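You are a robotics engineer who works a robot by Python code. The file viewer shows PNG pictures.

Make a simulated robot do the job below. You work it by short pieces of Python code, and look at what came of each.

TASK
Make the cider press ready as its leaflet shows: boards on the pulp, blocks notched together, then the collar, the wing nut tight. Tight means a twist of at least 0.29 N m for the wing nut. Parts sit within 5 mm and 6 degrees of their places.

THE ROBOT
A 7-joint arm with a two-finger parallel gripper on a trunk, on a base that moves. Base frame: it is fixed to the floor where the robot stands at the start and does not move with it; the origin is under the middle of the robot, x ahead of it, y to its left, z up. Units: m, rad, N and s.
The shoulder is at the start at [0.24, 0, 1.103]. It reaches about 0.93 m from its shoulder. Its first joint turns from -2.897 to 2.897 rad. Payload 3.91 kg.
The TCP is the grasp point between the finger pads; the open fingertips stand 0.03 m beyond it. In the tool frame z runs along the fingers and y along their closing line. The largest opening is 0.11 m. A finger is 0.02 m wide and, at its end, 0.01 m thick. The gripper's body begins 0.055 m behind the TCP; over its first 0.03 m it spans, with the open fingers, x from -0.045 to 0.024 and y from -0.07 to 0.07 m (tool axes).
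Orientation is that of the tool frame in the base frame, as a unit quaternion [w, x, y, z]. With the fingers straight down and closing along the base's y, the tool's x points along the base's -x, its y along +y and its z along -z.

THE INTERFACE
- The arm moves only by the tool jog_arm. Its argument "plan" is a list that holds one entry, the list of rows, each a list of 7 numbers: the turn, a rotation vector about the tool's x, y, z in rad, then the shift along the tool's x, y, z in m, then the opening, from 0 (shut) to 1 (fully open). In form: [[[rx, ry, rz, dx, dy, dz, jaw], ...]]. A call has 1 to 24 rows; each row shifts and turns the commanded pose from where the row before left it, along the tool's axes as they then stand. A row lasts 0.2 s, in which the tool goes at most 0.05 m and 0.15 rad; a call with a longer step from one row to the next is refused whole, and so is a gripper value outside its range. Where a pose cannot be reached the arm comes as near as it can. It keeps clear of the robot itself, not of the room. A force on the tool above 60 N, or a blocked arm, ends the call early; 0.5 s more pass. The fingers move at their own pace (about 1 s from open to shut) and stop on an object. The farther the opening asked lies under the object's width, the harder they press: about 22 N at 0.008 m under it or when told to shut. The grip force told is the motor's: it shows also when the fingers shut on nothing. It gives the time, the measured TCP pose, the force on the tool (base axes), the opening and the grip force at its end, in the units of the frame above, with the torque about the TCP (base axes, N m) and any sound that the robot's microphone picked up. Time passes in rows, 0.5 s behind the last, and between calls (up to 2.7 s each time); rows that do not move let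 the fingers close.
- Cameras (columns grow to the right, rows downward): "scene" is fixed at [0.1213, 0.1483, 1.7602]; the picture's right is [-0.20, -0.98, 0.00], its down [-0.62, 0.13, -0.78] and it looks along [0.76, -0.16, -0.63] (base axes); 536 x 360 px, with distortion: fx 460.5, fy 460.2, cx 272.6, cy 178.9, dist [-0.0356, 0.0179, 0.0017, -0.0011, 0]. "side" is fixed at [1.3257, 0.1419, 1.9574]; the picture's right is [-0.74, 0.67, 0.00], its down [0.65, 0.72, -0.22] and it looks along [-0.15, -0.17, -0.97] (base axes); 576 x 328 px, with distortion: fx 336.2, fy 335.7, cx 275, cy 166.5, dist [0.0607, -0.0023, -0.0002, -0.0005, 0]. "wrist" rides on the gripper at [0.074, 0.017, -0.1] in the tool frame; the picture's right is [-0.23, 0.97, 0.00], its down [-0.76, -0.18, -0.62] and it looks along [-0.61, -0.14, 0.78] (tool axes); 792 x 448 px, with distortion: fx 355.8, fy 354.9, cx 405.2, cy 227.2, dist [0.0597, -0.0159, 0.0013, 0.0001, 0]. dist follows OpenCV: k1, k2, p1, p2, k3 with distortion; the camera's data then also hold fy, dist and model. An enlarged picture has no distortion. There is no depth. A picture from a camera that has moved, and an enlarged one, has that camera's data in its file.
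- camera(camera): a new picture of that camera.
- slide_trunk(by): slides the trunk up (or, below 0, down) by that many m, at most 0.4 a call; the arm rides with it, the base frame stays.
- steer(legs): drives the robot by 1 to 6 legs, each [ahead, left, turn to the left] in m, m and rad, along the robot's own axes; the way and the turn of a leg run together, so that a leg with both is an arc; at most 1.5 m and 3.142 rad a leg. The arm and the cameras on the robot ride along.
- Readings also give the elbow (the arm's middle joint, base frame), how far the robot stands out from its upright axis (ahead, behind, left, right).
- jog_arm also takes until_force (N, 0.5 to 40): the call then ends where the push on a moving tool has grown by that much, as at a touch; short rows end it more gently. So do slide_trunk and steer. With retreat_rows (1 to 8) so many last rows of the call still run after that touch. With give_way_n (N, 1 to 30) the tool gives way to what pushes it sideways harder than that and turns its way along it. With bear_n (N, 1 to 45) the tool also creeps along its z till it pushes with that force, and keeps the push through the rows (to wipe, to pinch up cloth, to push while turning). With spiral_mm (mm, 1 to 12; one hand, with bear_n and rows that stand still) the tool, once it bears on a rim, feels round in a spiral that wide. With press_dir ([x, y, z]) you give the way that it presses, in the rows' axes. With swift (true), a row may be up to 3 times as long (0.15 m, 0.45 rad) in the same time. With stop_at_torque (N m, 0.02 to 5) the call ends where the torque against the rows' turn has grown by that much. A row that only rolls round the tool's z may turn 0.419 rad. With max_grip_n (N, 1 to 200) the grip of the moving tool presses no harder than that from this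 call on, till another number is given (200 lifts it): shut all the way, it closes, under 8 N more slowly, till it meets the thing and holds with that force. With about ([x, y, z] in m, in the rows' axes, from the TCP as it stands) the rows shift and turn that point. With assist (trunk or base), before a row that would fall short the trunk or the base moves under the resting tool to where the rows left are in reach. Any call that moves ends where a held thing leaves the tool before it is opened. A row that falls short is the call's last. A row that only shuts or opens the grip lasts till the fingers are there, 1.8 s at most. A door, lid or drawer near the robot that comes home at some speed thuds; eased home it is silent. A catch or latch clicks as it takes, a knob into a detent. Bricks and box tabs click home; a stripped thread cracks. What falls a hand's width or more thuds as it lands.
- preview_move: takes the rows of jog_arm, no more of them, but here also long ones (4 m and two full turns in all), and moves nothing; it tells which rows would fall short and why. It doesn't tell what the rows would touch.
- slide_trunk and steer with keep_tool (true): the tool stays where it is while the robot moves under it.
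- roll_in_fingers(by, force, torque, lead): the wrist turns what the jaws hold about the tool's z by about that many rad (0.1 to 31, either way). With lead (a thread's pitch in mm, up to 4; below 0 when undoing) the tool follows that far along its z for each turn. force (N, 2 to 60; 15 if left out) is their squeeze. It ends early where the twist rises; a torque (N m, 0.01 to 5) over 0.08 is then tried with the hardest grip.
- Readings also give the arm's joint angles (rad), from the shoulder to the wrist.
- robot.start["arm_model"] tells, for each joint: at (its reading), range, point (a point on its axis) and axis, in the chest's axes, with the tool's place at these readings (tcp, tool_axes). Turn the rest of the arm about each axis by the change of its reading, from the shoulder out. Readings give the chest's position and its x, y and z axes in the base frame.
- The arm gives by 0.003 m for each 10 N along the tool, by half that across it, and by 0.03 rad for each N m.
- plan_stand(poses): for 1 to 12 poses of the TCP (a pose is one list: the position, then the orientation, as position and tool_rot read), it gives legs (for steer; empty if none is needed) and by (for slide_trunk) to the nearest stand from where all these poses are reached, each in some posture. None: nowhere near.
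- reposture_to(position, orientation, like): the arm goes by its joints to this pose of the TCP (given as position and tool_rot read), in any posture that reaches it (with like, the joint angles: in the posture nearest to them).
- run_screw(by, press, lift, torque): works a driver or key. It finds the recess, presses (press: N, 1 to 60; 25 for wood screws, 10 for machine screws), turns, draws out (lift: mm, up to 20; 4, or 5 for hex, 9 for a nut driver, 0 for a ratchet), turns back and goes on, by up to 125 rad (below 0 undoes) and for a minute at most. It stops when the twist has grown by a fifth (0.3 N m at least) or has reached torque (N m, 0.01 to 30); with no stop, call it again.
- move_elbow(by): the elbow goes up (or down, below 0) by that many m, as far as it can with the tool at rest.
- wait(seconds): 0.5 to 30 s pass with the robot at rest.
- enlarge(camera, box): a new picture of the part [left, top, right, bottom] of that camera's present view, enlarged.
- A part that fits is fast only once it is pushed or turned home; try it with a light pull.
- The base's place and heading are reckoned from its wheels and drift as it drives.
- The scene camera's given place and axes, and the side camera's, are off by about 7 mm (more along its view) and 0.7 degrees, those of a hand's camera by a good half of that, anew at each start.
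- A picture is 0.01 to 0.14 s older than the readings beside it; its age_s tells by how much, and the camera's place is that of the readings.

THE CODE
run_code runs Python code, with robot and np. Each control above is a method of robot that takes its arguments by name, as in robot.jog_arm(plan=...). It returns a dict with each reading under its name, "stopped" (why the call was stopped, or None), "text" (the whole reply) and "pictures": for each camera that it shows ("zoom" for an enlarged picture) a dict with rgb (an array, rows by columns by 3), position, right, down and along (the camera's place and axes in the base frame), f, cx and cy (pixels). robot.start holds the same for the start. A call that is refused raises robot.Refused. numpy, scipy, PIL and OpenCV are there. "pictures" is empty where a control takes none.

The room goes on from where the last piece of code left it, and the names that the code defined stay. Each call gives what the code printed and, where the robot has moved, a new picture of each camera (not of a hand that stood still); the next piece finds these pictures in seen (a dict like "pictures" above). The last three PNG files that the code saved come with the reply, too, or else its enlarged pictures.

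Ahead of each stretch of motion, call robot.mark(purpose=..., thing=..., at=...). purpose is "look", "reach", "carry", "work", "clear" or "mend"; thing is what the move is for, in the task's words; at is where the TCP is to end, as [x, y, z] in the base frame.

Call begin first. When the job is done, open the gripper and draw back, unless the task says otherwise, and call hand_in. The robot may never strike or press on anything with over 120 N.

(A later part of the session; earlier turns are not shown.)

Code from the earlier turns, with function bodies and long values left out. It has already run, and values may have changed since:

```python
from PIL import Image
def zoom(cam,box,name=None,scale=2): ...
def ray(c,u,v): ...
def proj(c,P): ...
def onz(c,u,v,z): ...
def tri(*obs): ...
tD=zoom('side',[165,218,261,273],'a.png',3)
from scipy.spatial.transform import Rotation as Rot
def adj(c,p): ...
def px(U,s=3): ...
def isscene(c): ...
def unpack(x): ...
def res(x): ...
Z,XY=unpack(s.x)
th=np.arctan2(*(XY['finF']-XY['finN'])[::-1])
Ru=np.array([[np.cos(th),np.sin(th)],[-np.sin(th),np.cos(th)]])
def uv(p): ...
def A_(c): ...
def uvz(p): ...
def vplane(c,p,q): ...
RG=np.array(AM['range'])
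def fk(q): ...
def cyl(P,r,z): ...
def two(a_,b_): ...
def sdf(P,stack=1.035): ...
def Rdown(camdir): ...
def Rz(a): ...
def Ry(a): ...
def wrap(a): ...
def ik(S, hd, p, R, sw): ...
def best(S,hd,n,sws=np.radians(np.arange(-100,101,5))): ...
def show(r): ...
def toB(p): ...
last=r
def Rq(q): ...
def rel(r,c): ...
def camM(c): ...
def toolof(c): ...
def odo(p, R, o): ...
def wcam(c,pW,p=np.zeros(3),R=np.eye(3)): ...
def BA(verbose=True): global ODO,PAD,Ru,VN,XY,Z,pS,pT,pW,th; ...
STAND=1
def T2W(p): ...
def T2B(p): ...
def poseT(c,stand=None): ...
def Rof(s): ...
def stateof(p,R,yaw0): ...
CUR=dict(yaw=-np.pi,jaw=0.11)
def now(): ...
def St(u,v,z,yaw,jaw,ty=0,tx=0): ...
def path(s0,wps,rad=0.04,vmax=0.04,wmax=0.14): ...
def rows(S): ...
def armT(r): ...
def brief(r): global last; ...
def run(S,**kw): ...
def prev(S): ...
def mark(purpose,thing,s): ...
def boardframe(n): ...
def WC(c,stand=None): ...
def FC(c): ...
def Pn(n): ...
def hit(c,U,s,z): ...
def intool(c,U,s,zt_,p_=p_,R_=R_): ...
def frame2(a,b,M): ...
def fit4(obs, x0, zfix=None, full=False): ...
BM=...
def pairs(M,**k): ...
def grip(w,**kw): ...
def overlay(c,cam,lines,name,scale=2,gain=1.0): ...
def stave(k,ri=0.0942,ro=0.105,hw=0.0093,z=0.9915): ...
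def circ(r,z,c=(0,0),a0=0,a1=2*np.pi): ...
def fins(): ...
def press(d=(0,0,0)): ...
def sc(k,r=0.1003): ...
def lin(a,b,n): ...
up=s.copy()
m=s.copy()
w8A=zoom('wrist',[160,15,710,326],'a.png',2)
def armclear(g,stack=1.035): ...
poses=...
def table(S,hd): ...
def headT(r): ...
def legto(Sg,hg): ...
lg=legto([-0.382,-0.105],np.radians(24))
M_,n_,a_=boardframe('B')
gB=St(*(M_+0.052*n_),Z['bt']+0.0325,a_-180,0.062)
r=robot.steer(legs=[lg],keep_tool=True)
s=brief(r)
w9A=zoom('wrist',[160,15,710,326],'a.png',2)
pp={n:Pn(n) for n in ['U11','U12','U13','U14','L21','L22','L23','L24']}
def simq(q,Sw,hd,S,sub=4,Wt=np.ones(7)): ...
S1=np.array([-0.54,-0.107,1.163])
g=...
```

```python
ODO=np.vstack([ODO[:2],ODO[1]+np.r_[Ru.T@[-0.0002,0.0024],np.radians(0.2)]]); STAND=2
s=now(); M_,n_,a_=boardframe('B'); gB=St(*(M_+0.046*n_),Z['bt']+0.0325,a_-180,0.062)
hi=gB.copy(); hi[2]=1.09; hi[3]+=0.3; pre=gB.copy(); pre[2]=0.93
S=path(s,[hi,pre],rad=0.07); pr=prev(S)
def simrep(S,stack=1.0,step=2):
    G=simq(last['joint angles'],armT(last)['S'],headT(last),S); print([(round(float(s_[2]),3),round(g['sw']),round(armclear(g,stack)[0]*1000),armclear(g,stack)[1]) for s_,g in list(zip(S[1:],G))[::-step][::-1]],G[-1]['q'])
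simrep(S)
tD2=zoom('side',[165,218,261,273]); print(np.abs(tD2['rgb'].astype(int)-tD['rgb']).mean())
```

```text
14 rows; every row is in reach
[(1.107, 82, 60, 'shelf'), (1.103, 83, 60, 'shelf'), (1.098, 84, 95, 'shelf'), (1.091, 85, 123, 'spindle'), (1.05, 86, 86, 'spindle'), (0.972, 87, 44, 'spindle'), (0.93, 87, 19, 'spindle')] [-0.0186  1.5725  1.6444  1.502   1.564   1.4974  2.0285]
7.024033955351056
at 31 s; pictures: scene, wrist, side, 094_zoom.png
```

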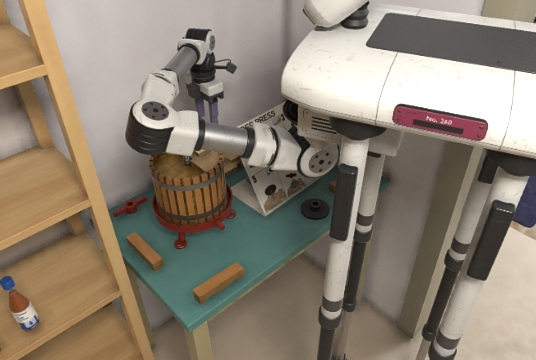

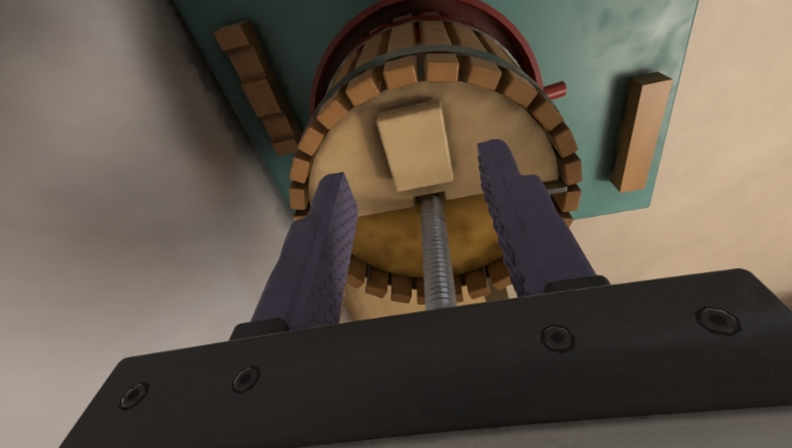

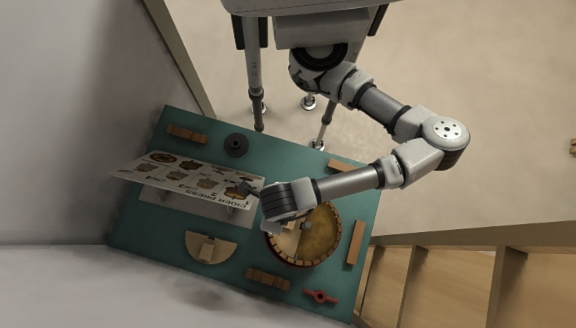

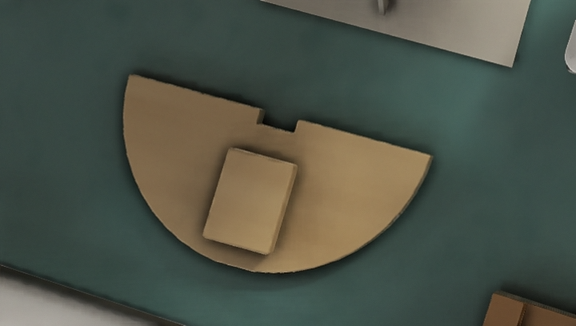

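```python
pre[2]=0.97
S=path(s,[hi,pre],rad=0.06)
mark('reach','board',gB)
r=run(S); print(armclear(armT(last),1.0),armT(last)['E'])
if not r['stopped']:
    r=robot.move_elbow(by=float(1.35-last['elbow'][2])); s=brief(r); print(armclear(armT(last),1.0),armT(last)['E'])
    pre[2]=0.825; S=path(s,[pre]); pr=prev(S); simrep(S)
```

```text
t 33.9 T [ 0.1606 -0.2794  0.9692] [-177.23    0.39   -0.11] F [-0.4  0.5 -0.3] M [ 0.    0.   -0.02] grip 0.0624 0.0 | q [-0.017, 1.623, 1.599, 1.497, 1.513, 1.552, 2.035] sw 87 S [-0.385 -0.105  1.163] stop None ["joints allow a turn about the tool's z of: [0.873, -5.061]"]
(np.float64(0.0427055196662131), 'spindle') [-0.0446  0.0149  1.1808]
t 35.4 T [ 0.1597 -0.2795  0.9707] [-177.17    0.17   -0.05] F [-0.  -1.   0.6] M [ 0.01 -0.01  0.  ] grip 0.0624 0.1 | q [0.183, 2.14, 2.276, 1.501, 0.838, 1.042, 2.25] sw 40 S [-0.385 -0.106  1.164] stop None []
(np.float64(0.17519693260619262), 'leaf') [-0.0724 -0.0576  1.3385]
6 rows; every row is in reach
[(0.93, 40, 145, 'leaf'), (0.861, 40, 105, 'leaf'), (0.825, 40, 89, 'leaf')] [0.2718 1.8987 2.4256 1.4349 0.981  0.8445 2.1851]
at 35 s; pictures: scene, wrist, side
```

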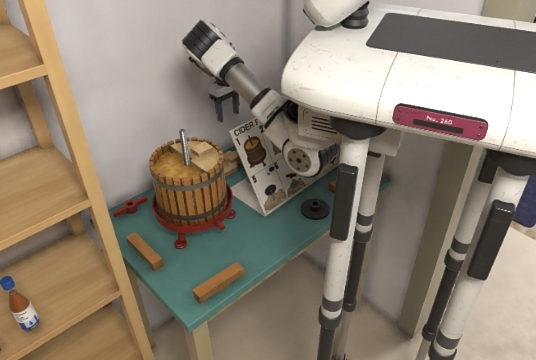

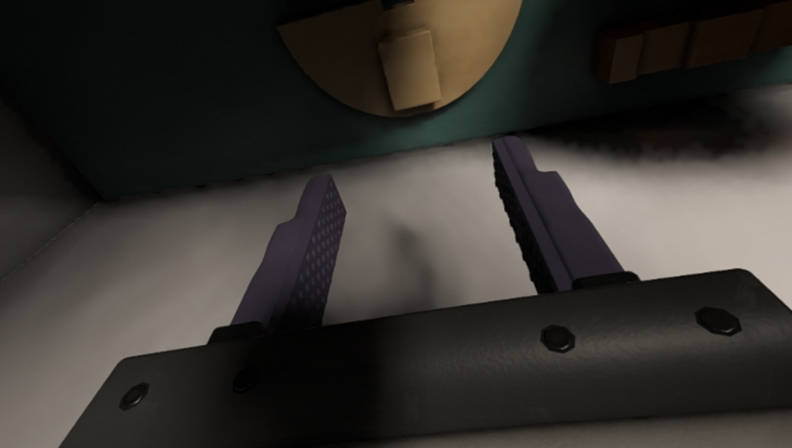

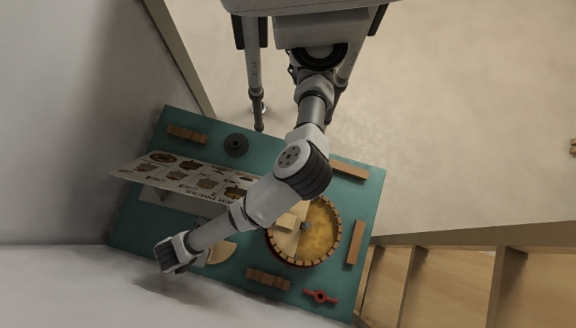

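```python
def zoomg(cam,box,name,scale=2,gam=0.65):
    z=robot.enlarge(camera=cam,box=box)['pictures']['zoom']
    im=Image.fromarray((255*(z['rgb']/255.)**gam).astype(np.uint8)); im.resize((im.width*scale,im.height*scale),Image.LANCZOS).save(name); return z
w10=zoomg('wrist',[262,0,792,300],'b.png')
r=run(S); print(armclear(armT(last),1.0))
w11=zoomg('wrist',[130,0,680,311],'a.png')
```

```text
t 37.2 T [ 0.1627 -0.2821  0.8249] [-177.15   -0.17   -0.06] F [-0.2 -0.1 -0.3] M [0.01 0.02 0.04] grip 0.0624 0.0 | q [0.14, 1.745, 2.157, 1.428, 1.279, 1.031, 2.077] sw 57 S [-0.385 -0.105  1.163] stop None ["joints allow a turn about the tool's z of: [0.873, -5.236]"]
(np.float64(0.06403016491964592), 'spindle')
at 37 s; pictures: scene, wrist, side, b.png, a.png
```

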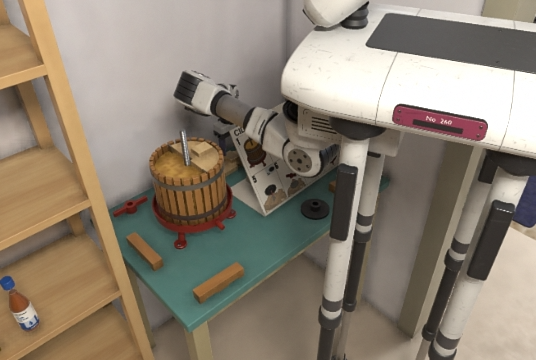

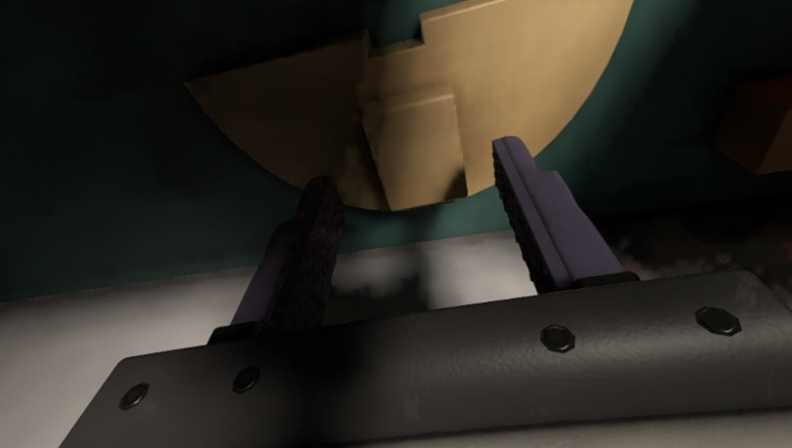

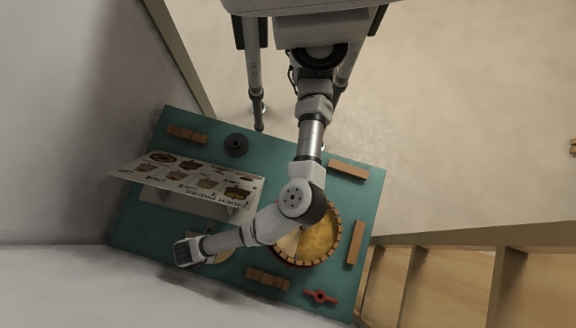

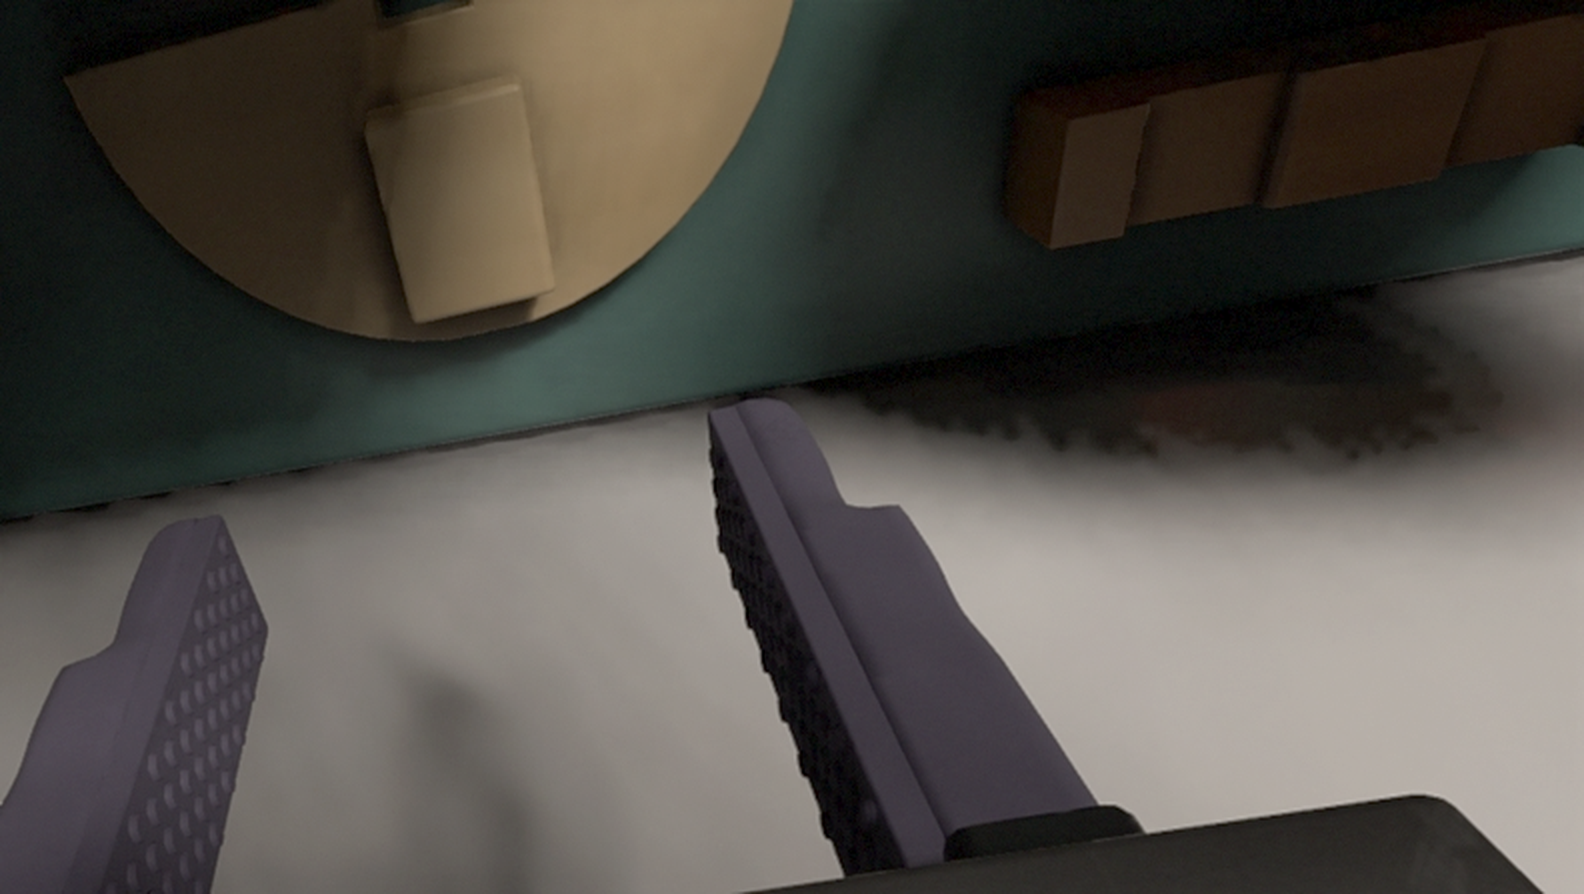

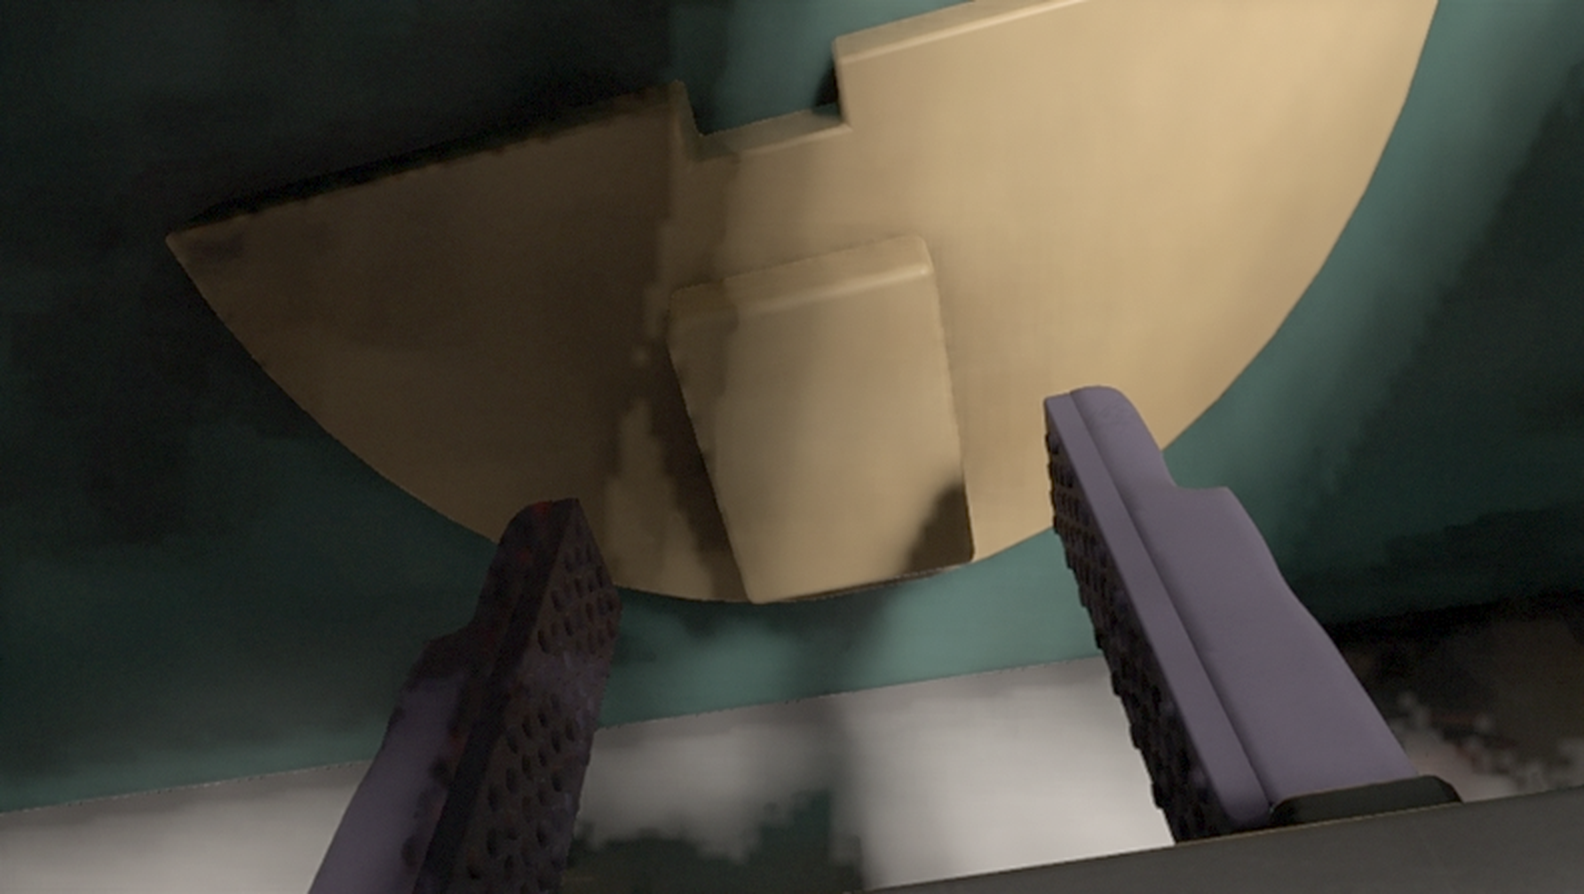

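```python
xB=fit4([(WC(w11),2,pairs(BM,c1=(163,237),n2=(838,60),m2=(851,127),m1=(690,165),h3=(932,266),h4=(664,328),h1=(751,605),h2=(976,562)))],[0.114,-0.28,0.758,0.05])
print(boardframe('B'))
s=now(); n_=np.array([np.cos(xB[3]),np.sin(xB[3])])
gB=St(*(xB[:2]+0.047*n_),xB[2]+0.0325,np.degrees(xB[3])-180,0.062); print(gB-s)
assert np.abs((gB-s)[:2]).max()<0.008
r=run(lin(s,gB,2),until_force=5); print(armclear(armT(last),1.0))
if not r['stopped'] and abs(r['contact_force'][2])<4: r=grip(0.025)
w12=zoomg('wrist',[100,0,750,367],'a.png')
```

```text
fit [ 0.115  -0.2822  0.7595] [2.59] rms 0.67
(array([ 0.1147, -0.2832]), array([0.9987, 0.05  ]), np.float64(2.865115431771141))
[-0.0008  0.002  -0.0329 -0.0045  0.0029  0.0011  0.    ]
t 38.9 T [ 0.1595 -0.2819  0.7901] [-177.15   -0.18   -0.1 ] F [0.3 0.5 0. ] M [-0.03 -0.01 -0.02] grip 0.0624 0.0 | q [0.157, 1.688, 2.187, 1.395, 1.316, 0.997, 2.072] sw 58 S [-0.385 -0.105  1.163] stop None ["joints allow a turn about the tool's z of: [0.873, -5.236]"]
(np.float64(0.044687670369559444), 'spindle')
t 39.7 T [ 0.1606 -0.2807  0.7896] [-177.2     0.17    0.2 ] F [-0.  -0.7  0.2] M [ 0.06 -0.04 -0.03] grip 0.0397 22.0 | q [0.154, 1.684, 2.182, 1.389, 1.309, 0.998, 2.082] sw 58 S [-0.385 -0.105  1.163] stop None ['mean force: [-0.01, 0.17, -0.06]', "joints allow a turn about the tool's z of: [0.873, -5.236]"]
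at 40 s; pictures: scene, wrist, side, a.png
```

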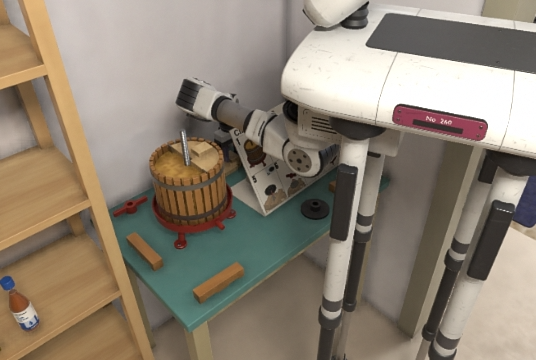

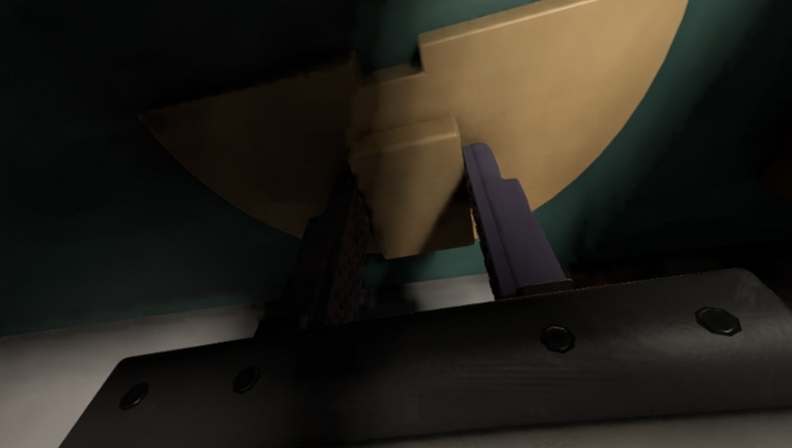

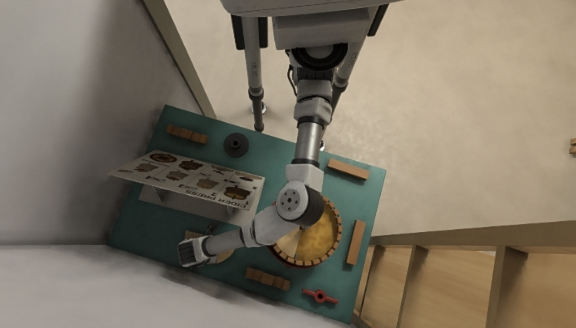

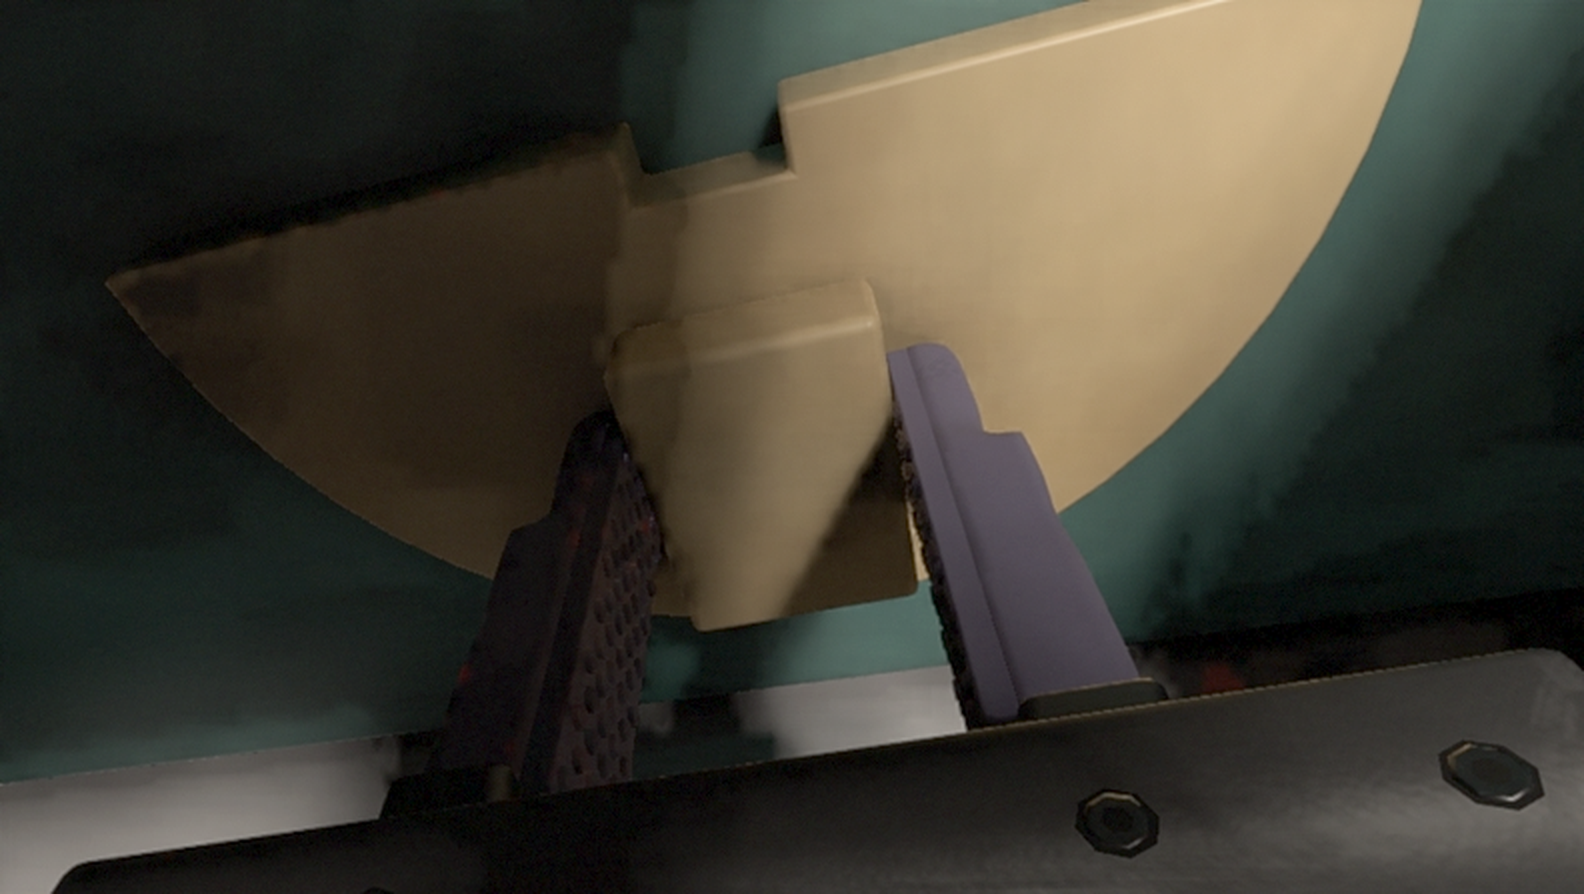

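```python
def boxpts(x0,x1,y0,y1,z0,z1,n=5): 
    return np.array(np.meshgrid(np.linspace(x0,x1,max(2,int((x1-x0)/0.007))),np.linspace(y0,y1,max(2,int((y1-y0)/0.007))),np.linspace(z0,z1,max(2,int((z1-z0)/0.012))))).reshape(3,-1).T
def handpts(w):
    return dict(body=boxpts(-0.025,0.025,-0.057,0.057,-0.105,-0.055),box=boxpts(-0.046,-0.024,-0.02,0.02,-0.11,-0.06),cam=boxpts(0.058,0.1,0.0,0.036,-0.135,-0.09),
      fing=np.vstack([boxpts(-0.01,0.01,w/2,w/2+0.014,-0.055,0.03),boxpts(-0.01,0.01,-w/2-0.014,-w/2,-0.055,0.03)]),wrist=np.vstack([circ(0.05,z)[::3] for z in(-0.24,-0.2,-0.17)]+[circ(0.036,z)[::3] for z in(-0.14,-0.11)]))
def sweep(S,w,held=None,stack=0.997,top=6):
    H=handpts(w); out={}
    if held is not None: H['held']=held
    D=np.vstack([lin(a,b,3)[1:] for a,b in zip(S[:-1],S[1:])])
    for s_ in D:
        R=Rof(s_)
        for n,P in H.items():
            for k,d in sdf(P@R.T+s_[:3],stack).items():
                if d.min()<out.get((n,k),(9,))[0]: out[(n,k)]=(d.min(),s_[:3].round(3))
    for k in sorted(out,key=lambda k:out[k][0])[:top]: print('  ',k,round(out[k][0]*1000),out[k][1])
s=now(); J=0.025
a=np.linspace(-np.pi/2,np.pi/2,25); held=np.array([[0.047+0.004-max(0.004,r_*np.cos(t)),r_*np.sin(t),z] for t in a for r_ in np.linspace(0.005,0.0925,12) for z in(0.031,0.048)])
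S=path(s,[St(0.158,-0.28,1.12,-177,J),St(0.09,-0.15,1.16,-160,J),St(0,0.08,1.165,-90,J),St(0,0.066,1.09,-90,J),St(0,0.0545,1.055,-90,J)],rad=[0.08,0.06,0.025,0.02])
sweep(S,0.04,held); pr=prev(S); simrep(S,step=3)
```

```text
('held', 'spindle') 0 [0.    0.054 1.055]
   ('held', 'stack') 10 [0.    0.054 1.055]
   ('held', 'basket') 12 [0.    0.054 1.055]
   ('fing', 'stack') 28 [0.    0.054 1.055]
   ('fing', 'basket') 30 [0.    0.054 1.055]
   ('body', 'spindle') 34 [0.    0.054 1.055]
25 rows; every row is in reach
[(0.805, 58, 50, 'spindle'), (0.913, 58, 112, 'spindle'), (1.029, 58, 179, 'spindle'), (1.128, 56, 177, 'shelf'), (1.158, 50, 147, 'shelf'), (1.162, 45, 165, 'shelf'), (1.164, 40, 170, 'shelf'), (1.132, 37, 138, 'shelf'), (1.055, 37, 134, 'spindle')] [-0.9632  2.4694  1.8984  2.0699  0.7841  0.9879  1.2908]
at 40 s; pictures: scene, wrist, side
```

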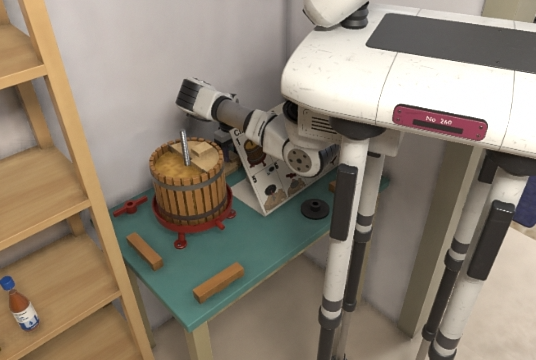

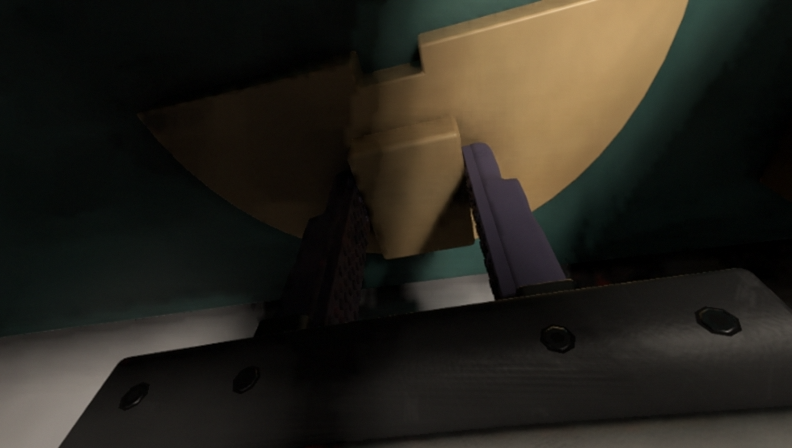

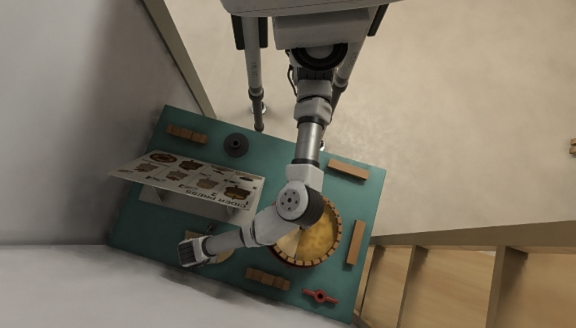

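```python
S=path(s,[St(0.158,-0.28,1.12,-177,J),St(0.09,-0.15,1.16,-160,J),St(0,0.08,1.165,-90,J),St(0,0.066,1.09,-90,J),St(0,0.055,1.056,-90,J)],rad=[0.08,0.06,0.025,0.02],vmax=0.044,wmax=0.145); print(len(S)-1)
mark('carry','board',St(0,0.051,1.013,-90,J))
r=run(S)
w13=zoomg('wrist',[100,0,750,367],'a.png',gam=0.8)
t13=zoom('side',[255,183,355,270],'c.png',3)
s13=zoom('scene',[143,124,233,190],'b.png',3)
```

```text
23
t 44.9 T [0.0001 0.0537 1.0579] [-90.18  -0.35   0.06] F [ 0.5  0.2 -1.8] M [0.01 0.   0.02] grip 0.0397 21.6 | q [-1.04, 1.854, 1.457, 2.066, 1.274, 1.538, 0.955] sw 79 S [-0.385 -0.105  1.163] stop None ["joints allow a turn about the tool's z of: [2.094, -4.014]"]
at 45 s; pictures: scene, wrist, side, a.png, c.png, b.png
```

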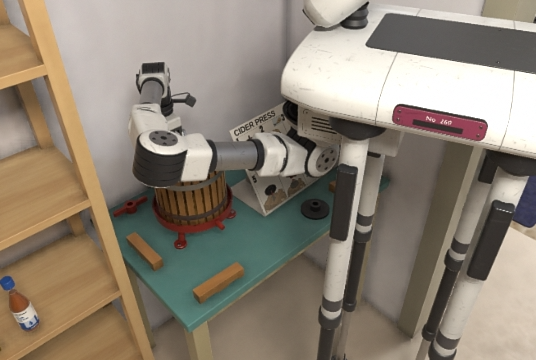

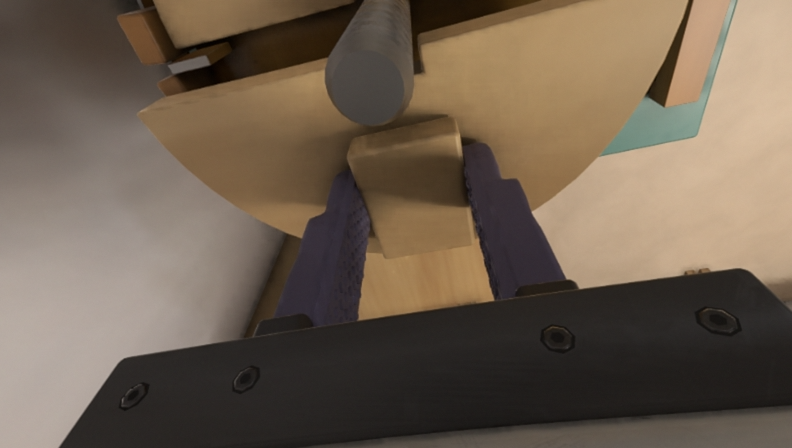

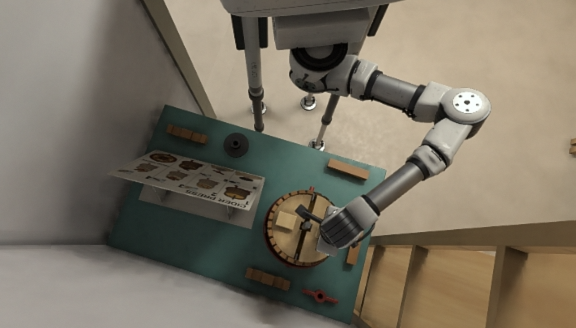

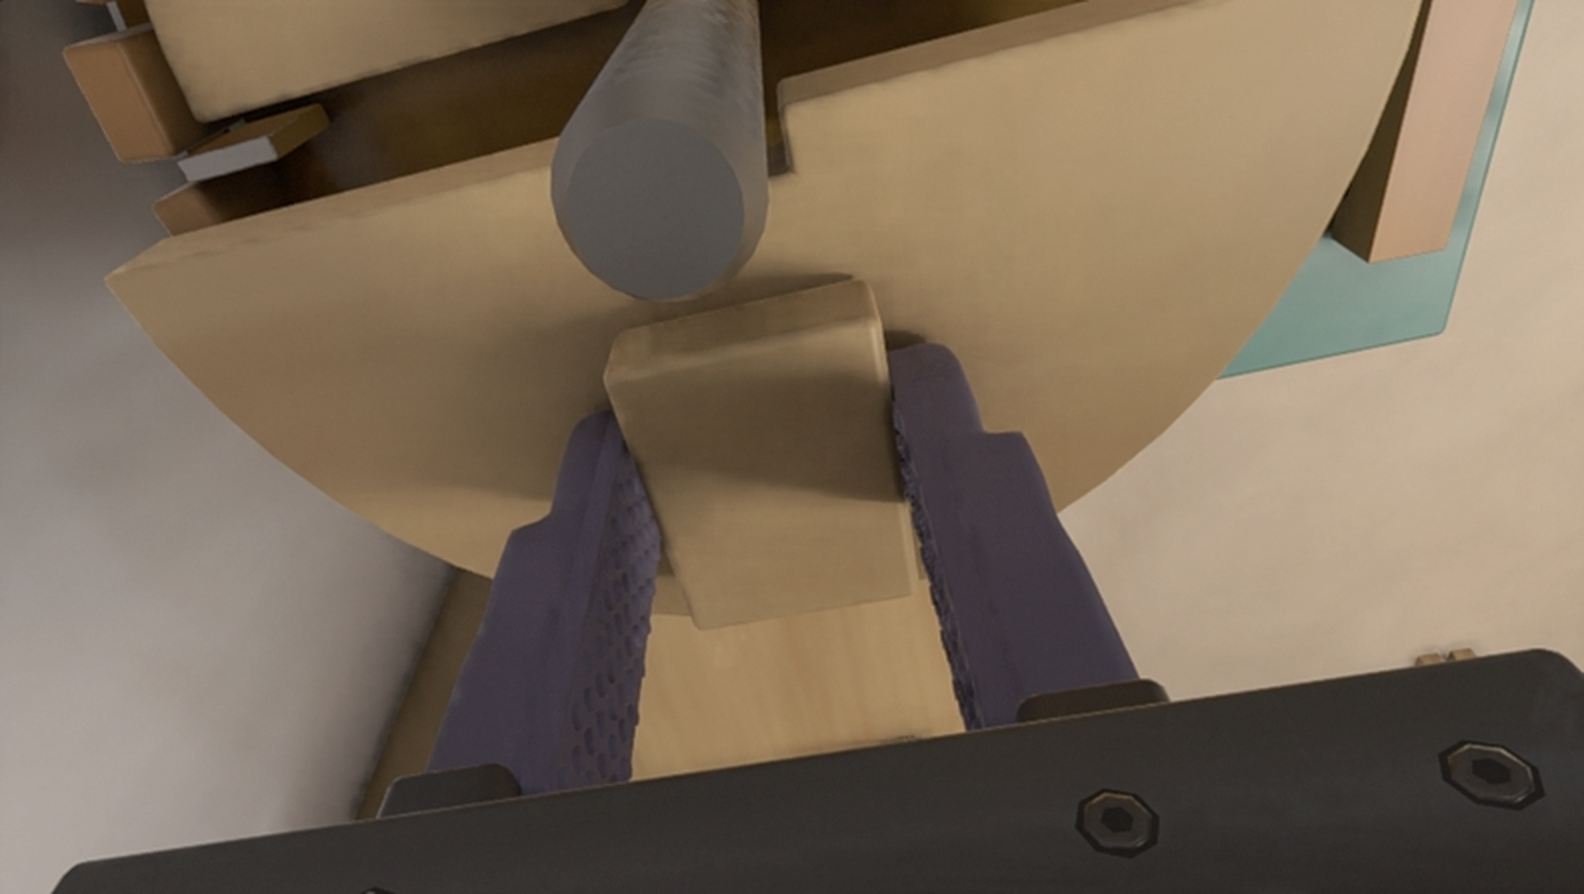

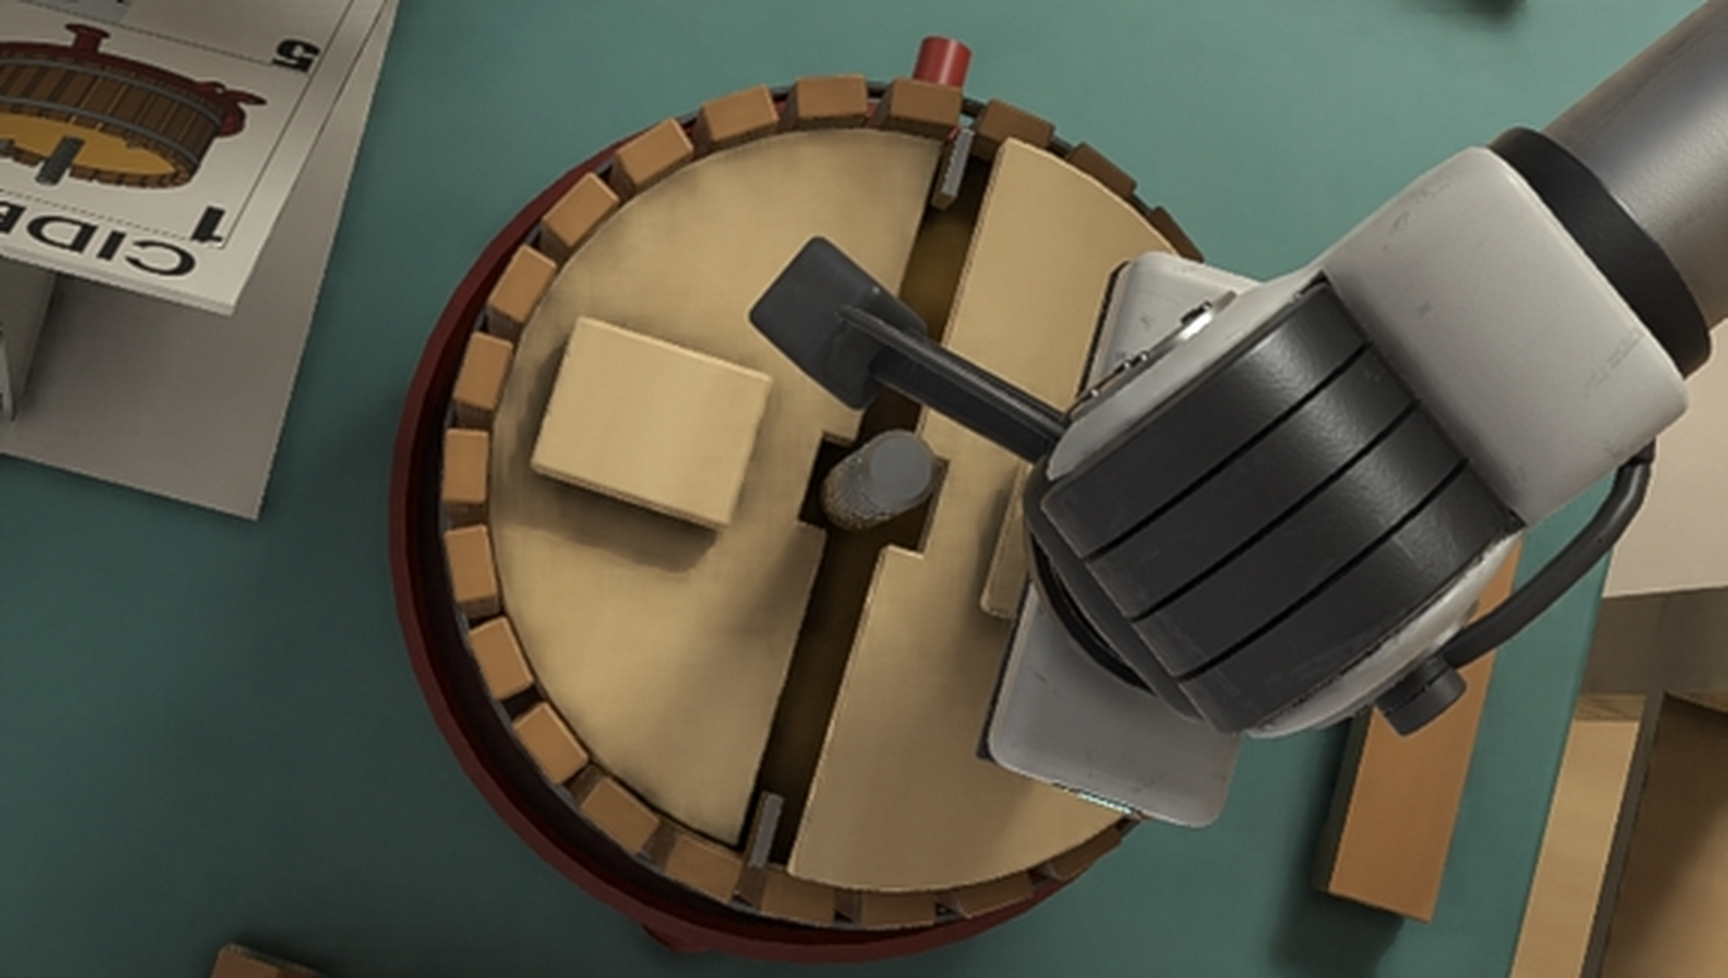

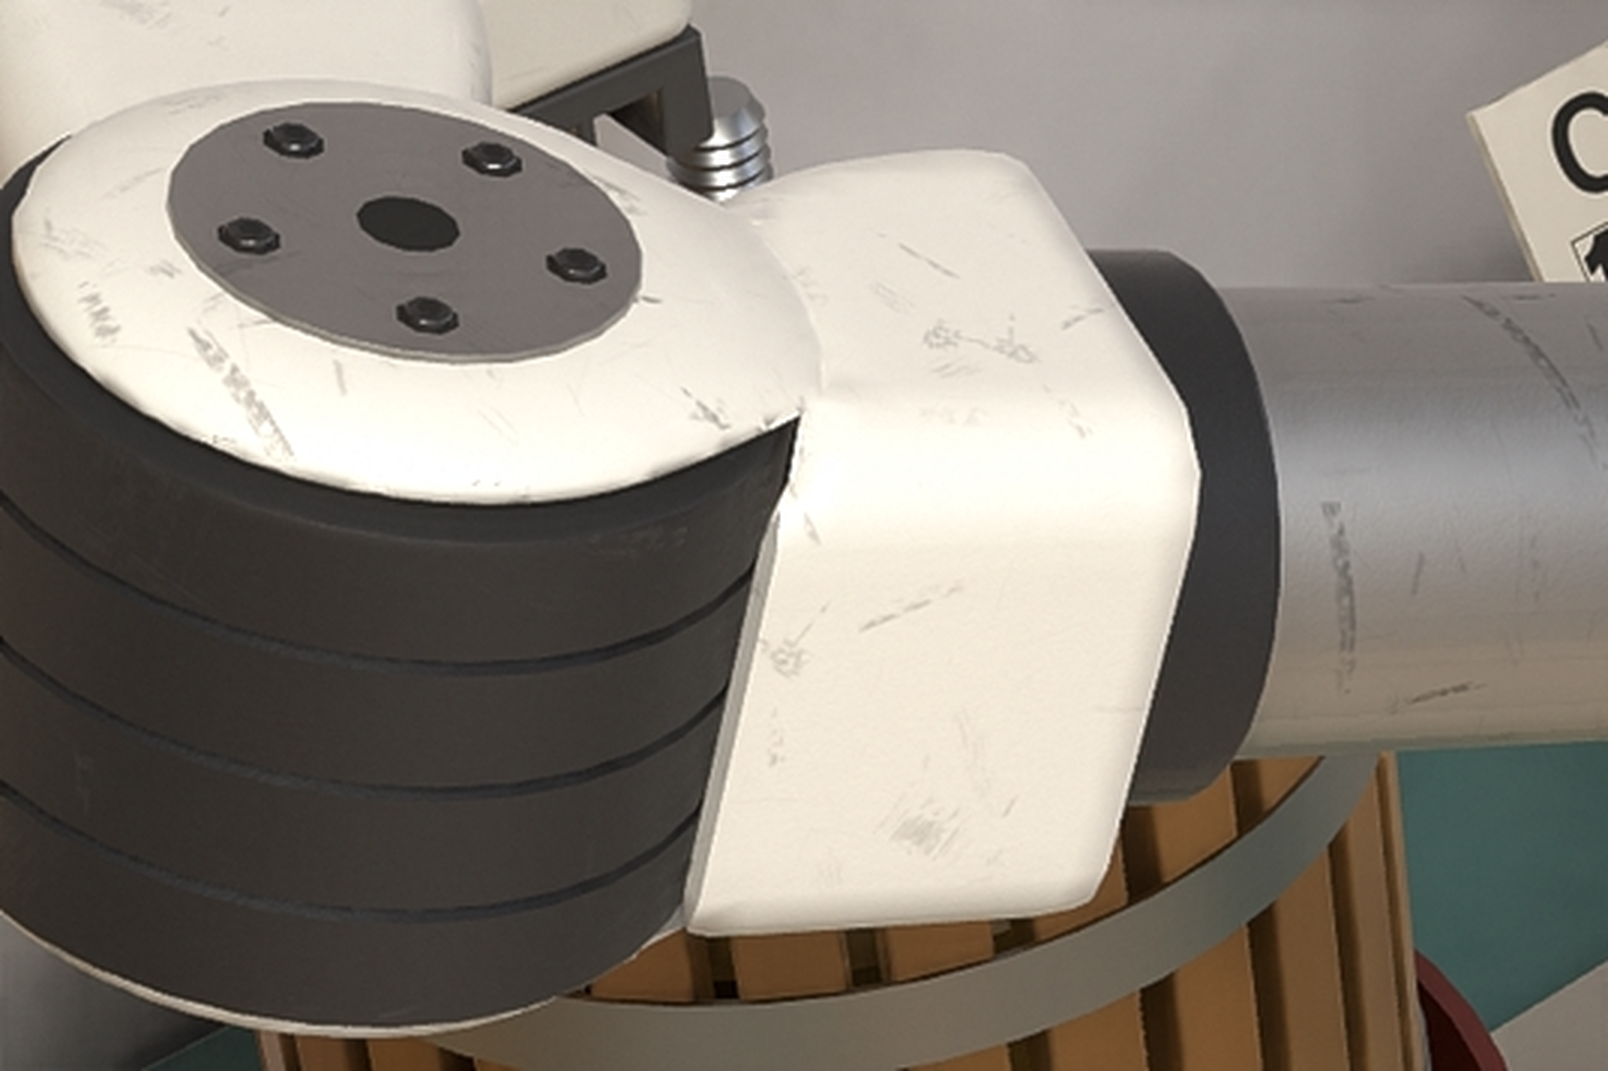

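```python
xB=fit4([(WC(w13),2,pairs(BM,c1=(104,281),n2=(783,107),m2=(795,172),h3=(877,318),h4=(602,381),h1=(697,631),h2=(916,594)))],[0,0.007,1.027,1.57],full=True)
xBs=fit4([(FC(t13),3,pairs(BM,c1=(787,873),c2=(1004,137),n1=(884,546),m1=(919,557),m2=(946,463)))],[0,0.007,1.027,1.57],zfix=xB[2])
xAs=fit4([(FC(t13),3,pairs(BM,c2=(737,844),c1=(941,143),n2=(827,529),m2=(798,520),m1=(822,436)))],[0,0,0.98,-1.57],zfix=0.981)
print('spindle',hit(WC(w13),(656,209),2,Z['sp']),'fin',hit(WC(w13),(274,148),2,Z['fin']),hit(WC(w13),(184,171),2,Z['fin']),'A c2',hit(WC(w13),(198,123),2,0.981))
```

```text
fit [-0.0002  0.007   1.026 ] [89.75  0.43 -0.09] rms 0.85
fit [0.0021 0.0065 1.026 ] [89.59] rms 0.44
fit [ 0.0001 -0.005   0.981 ] [-89.99] rms 0.66
spindle [-0.0021 -0.0005  1.0826] fin [0.0764 0.0004 0.9894] [0.0942 0.0001 0.9894] A c2 [ 0.0921 -0.0056  0.981 ]
at 45 s; pictures: none, as the robot has not moved
```

```python
def lower(d,dyaw,depth,free=0.008,extra=0.005,f=5,level=True):
    s=now(); g=s+[d[0],d[1],-depth-extra,np.radians(dyaw),0,0,0]
    if level: g[4:6]=0
    m=g.copy(); m[2]=s[2]-free; m2=g.copy(); m2[2]=s[2]-depth+0.005
    S=np.vstack([lin(s,m,2),lin(m,m2,max(1,int(np.ceil((m[2]-m2[2])/0.005))))[1:],lin(m2,g,int(np.ceil((extra+0.005)/0.002)))[1:]])
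    return run(S,until_force=f)
r=lower([-0.0019,-0.0023],0.35,0.045)
w14=zoomg('wrist',[50,0,750,395],'a.png',gam=0.8)
t14=zoom('side',[255,183,355,270],'c.png',3)
```

```text
t 48.0 T [-0.0011  0.0523  1.0152] [-89.6    0.14   0.21] F [ 0.1 -0.8  0.6] M [ 0.06 -0.12 -0.03] grip 0.0397 22.2 | q [-1.037, 1.801, 1.541, 2.1, 1.354, 1.477, 0.927] sw 79 S [-0.385 -0.105  1.163] stop stopped in row 13: the force on the tool changed by as much as was asked; the commanded pose now lies on the row's line, as far along as the tool got ["joints allow a turn about the tool's z of: [2.094, -4.014]", "stopped in row 13: the force on the tool changed by as much as was asked; the commanded pose now lies on the row's line, as far along as the tool got"]
at 48 s; pictures: scene, wrist, side, a.png, c.png
```

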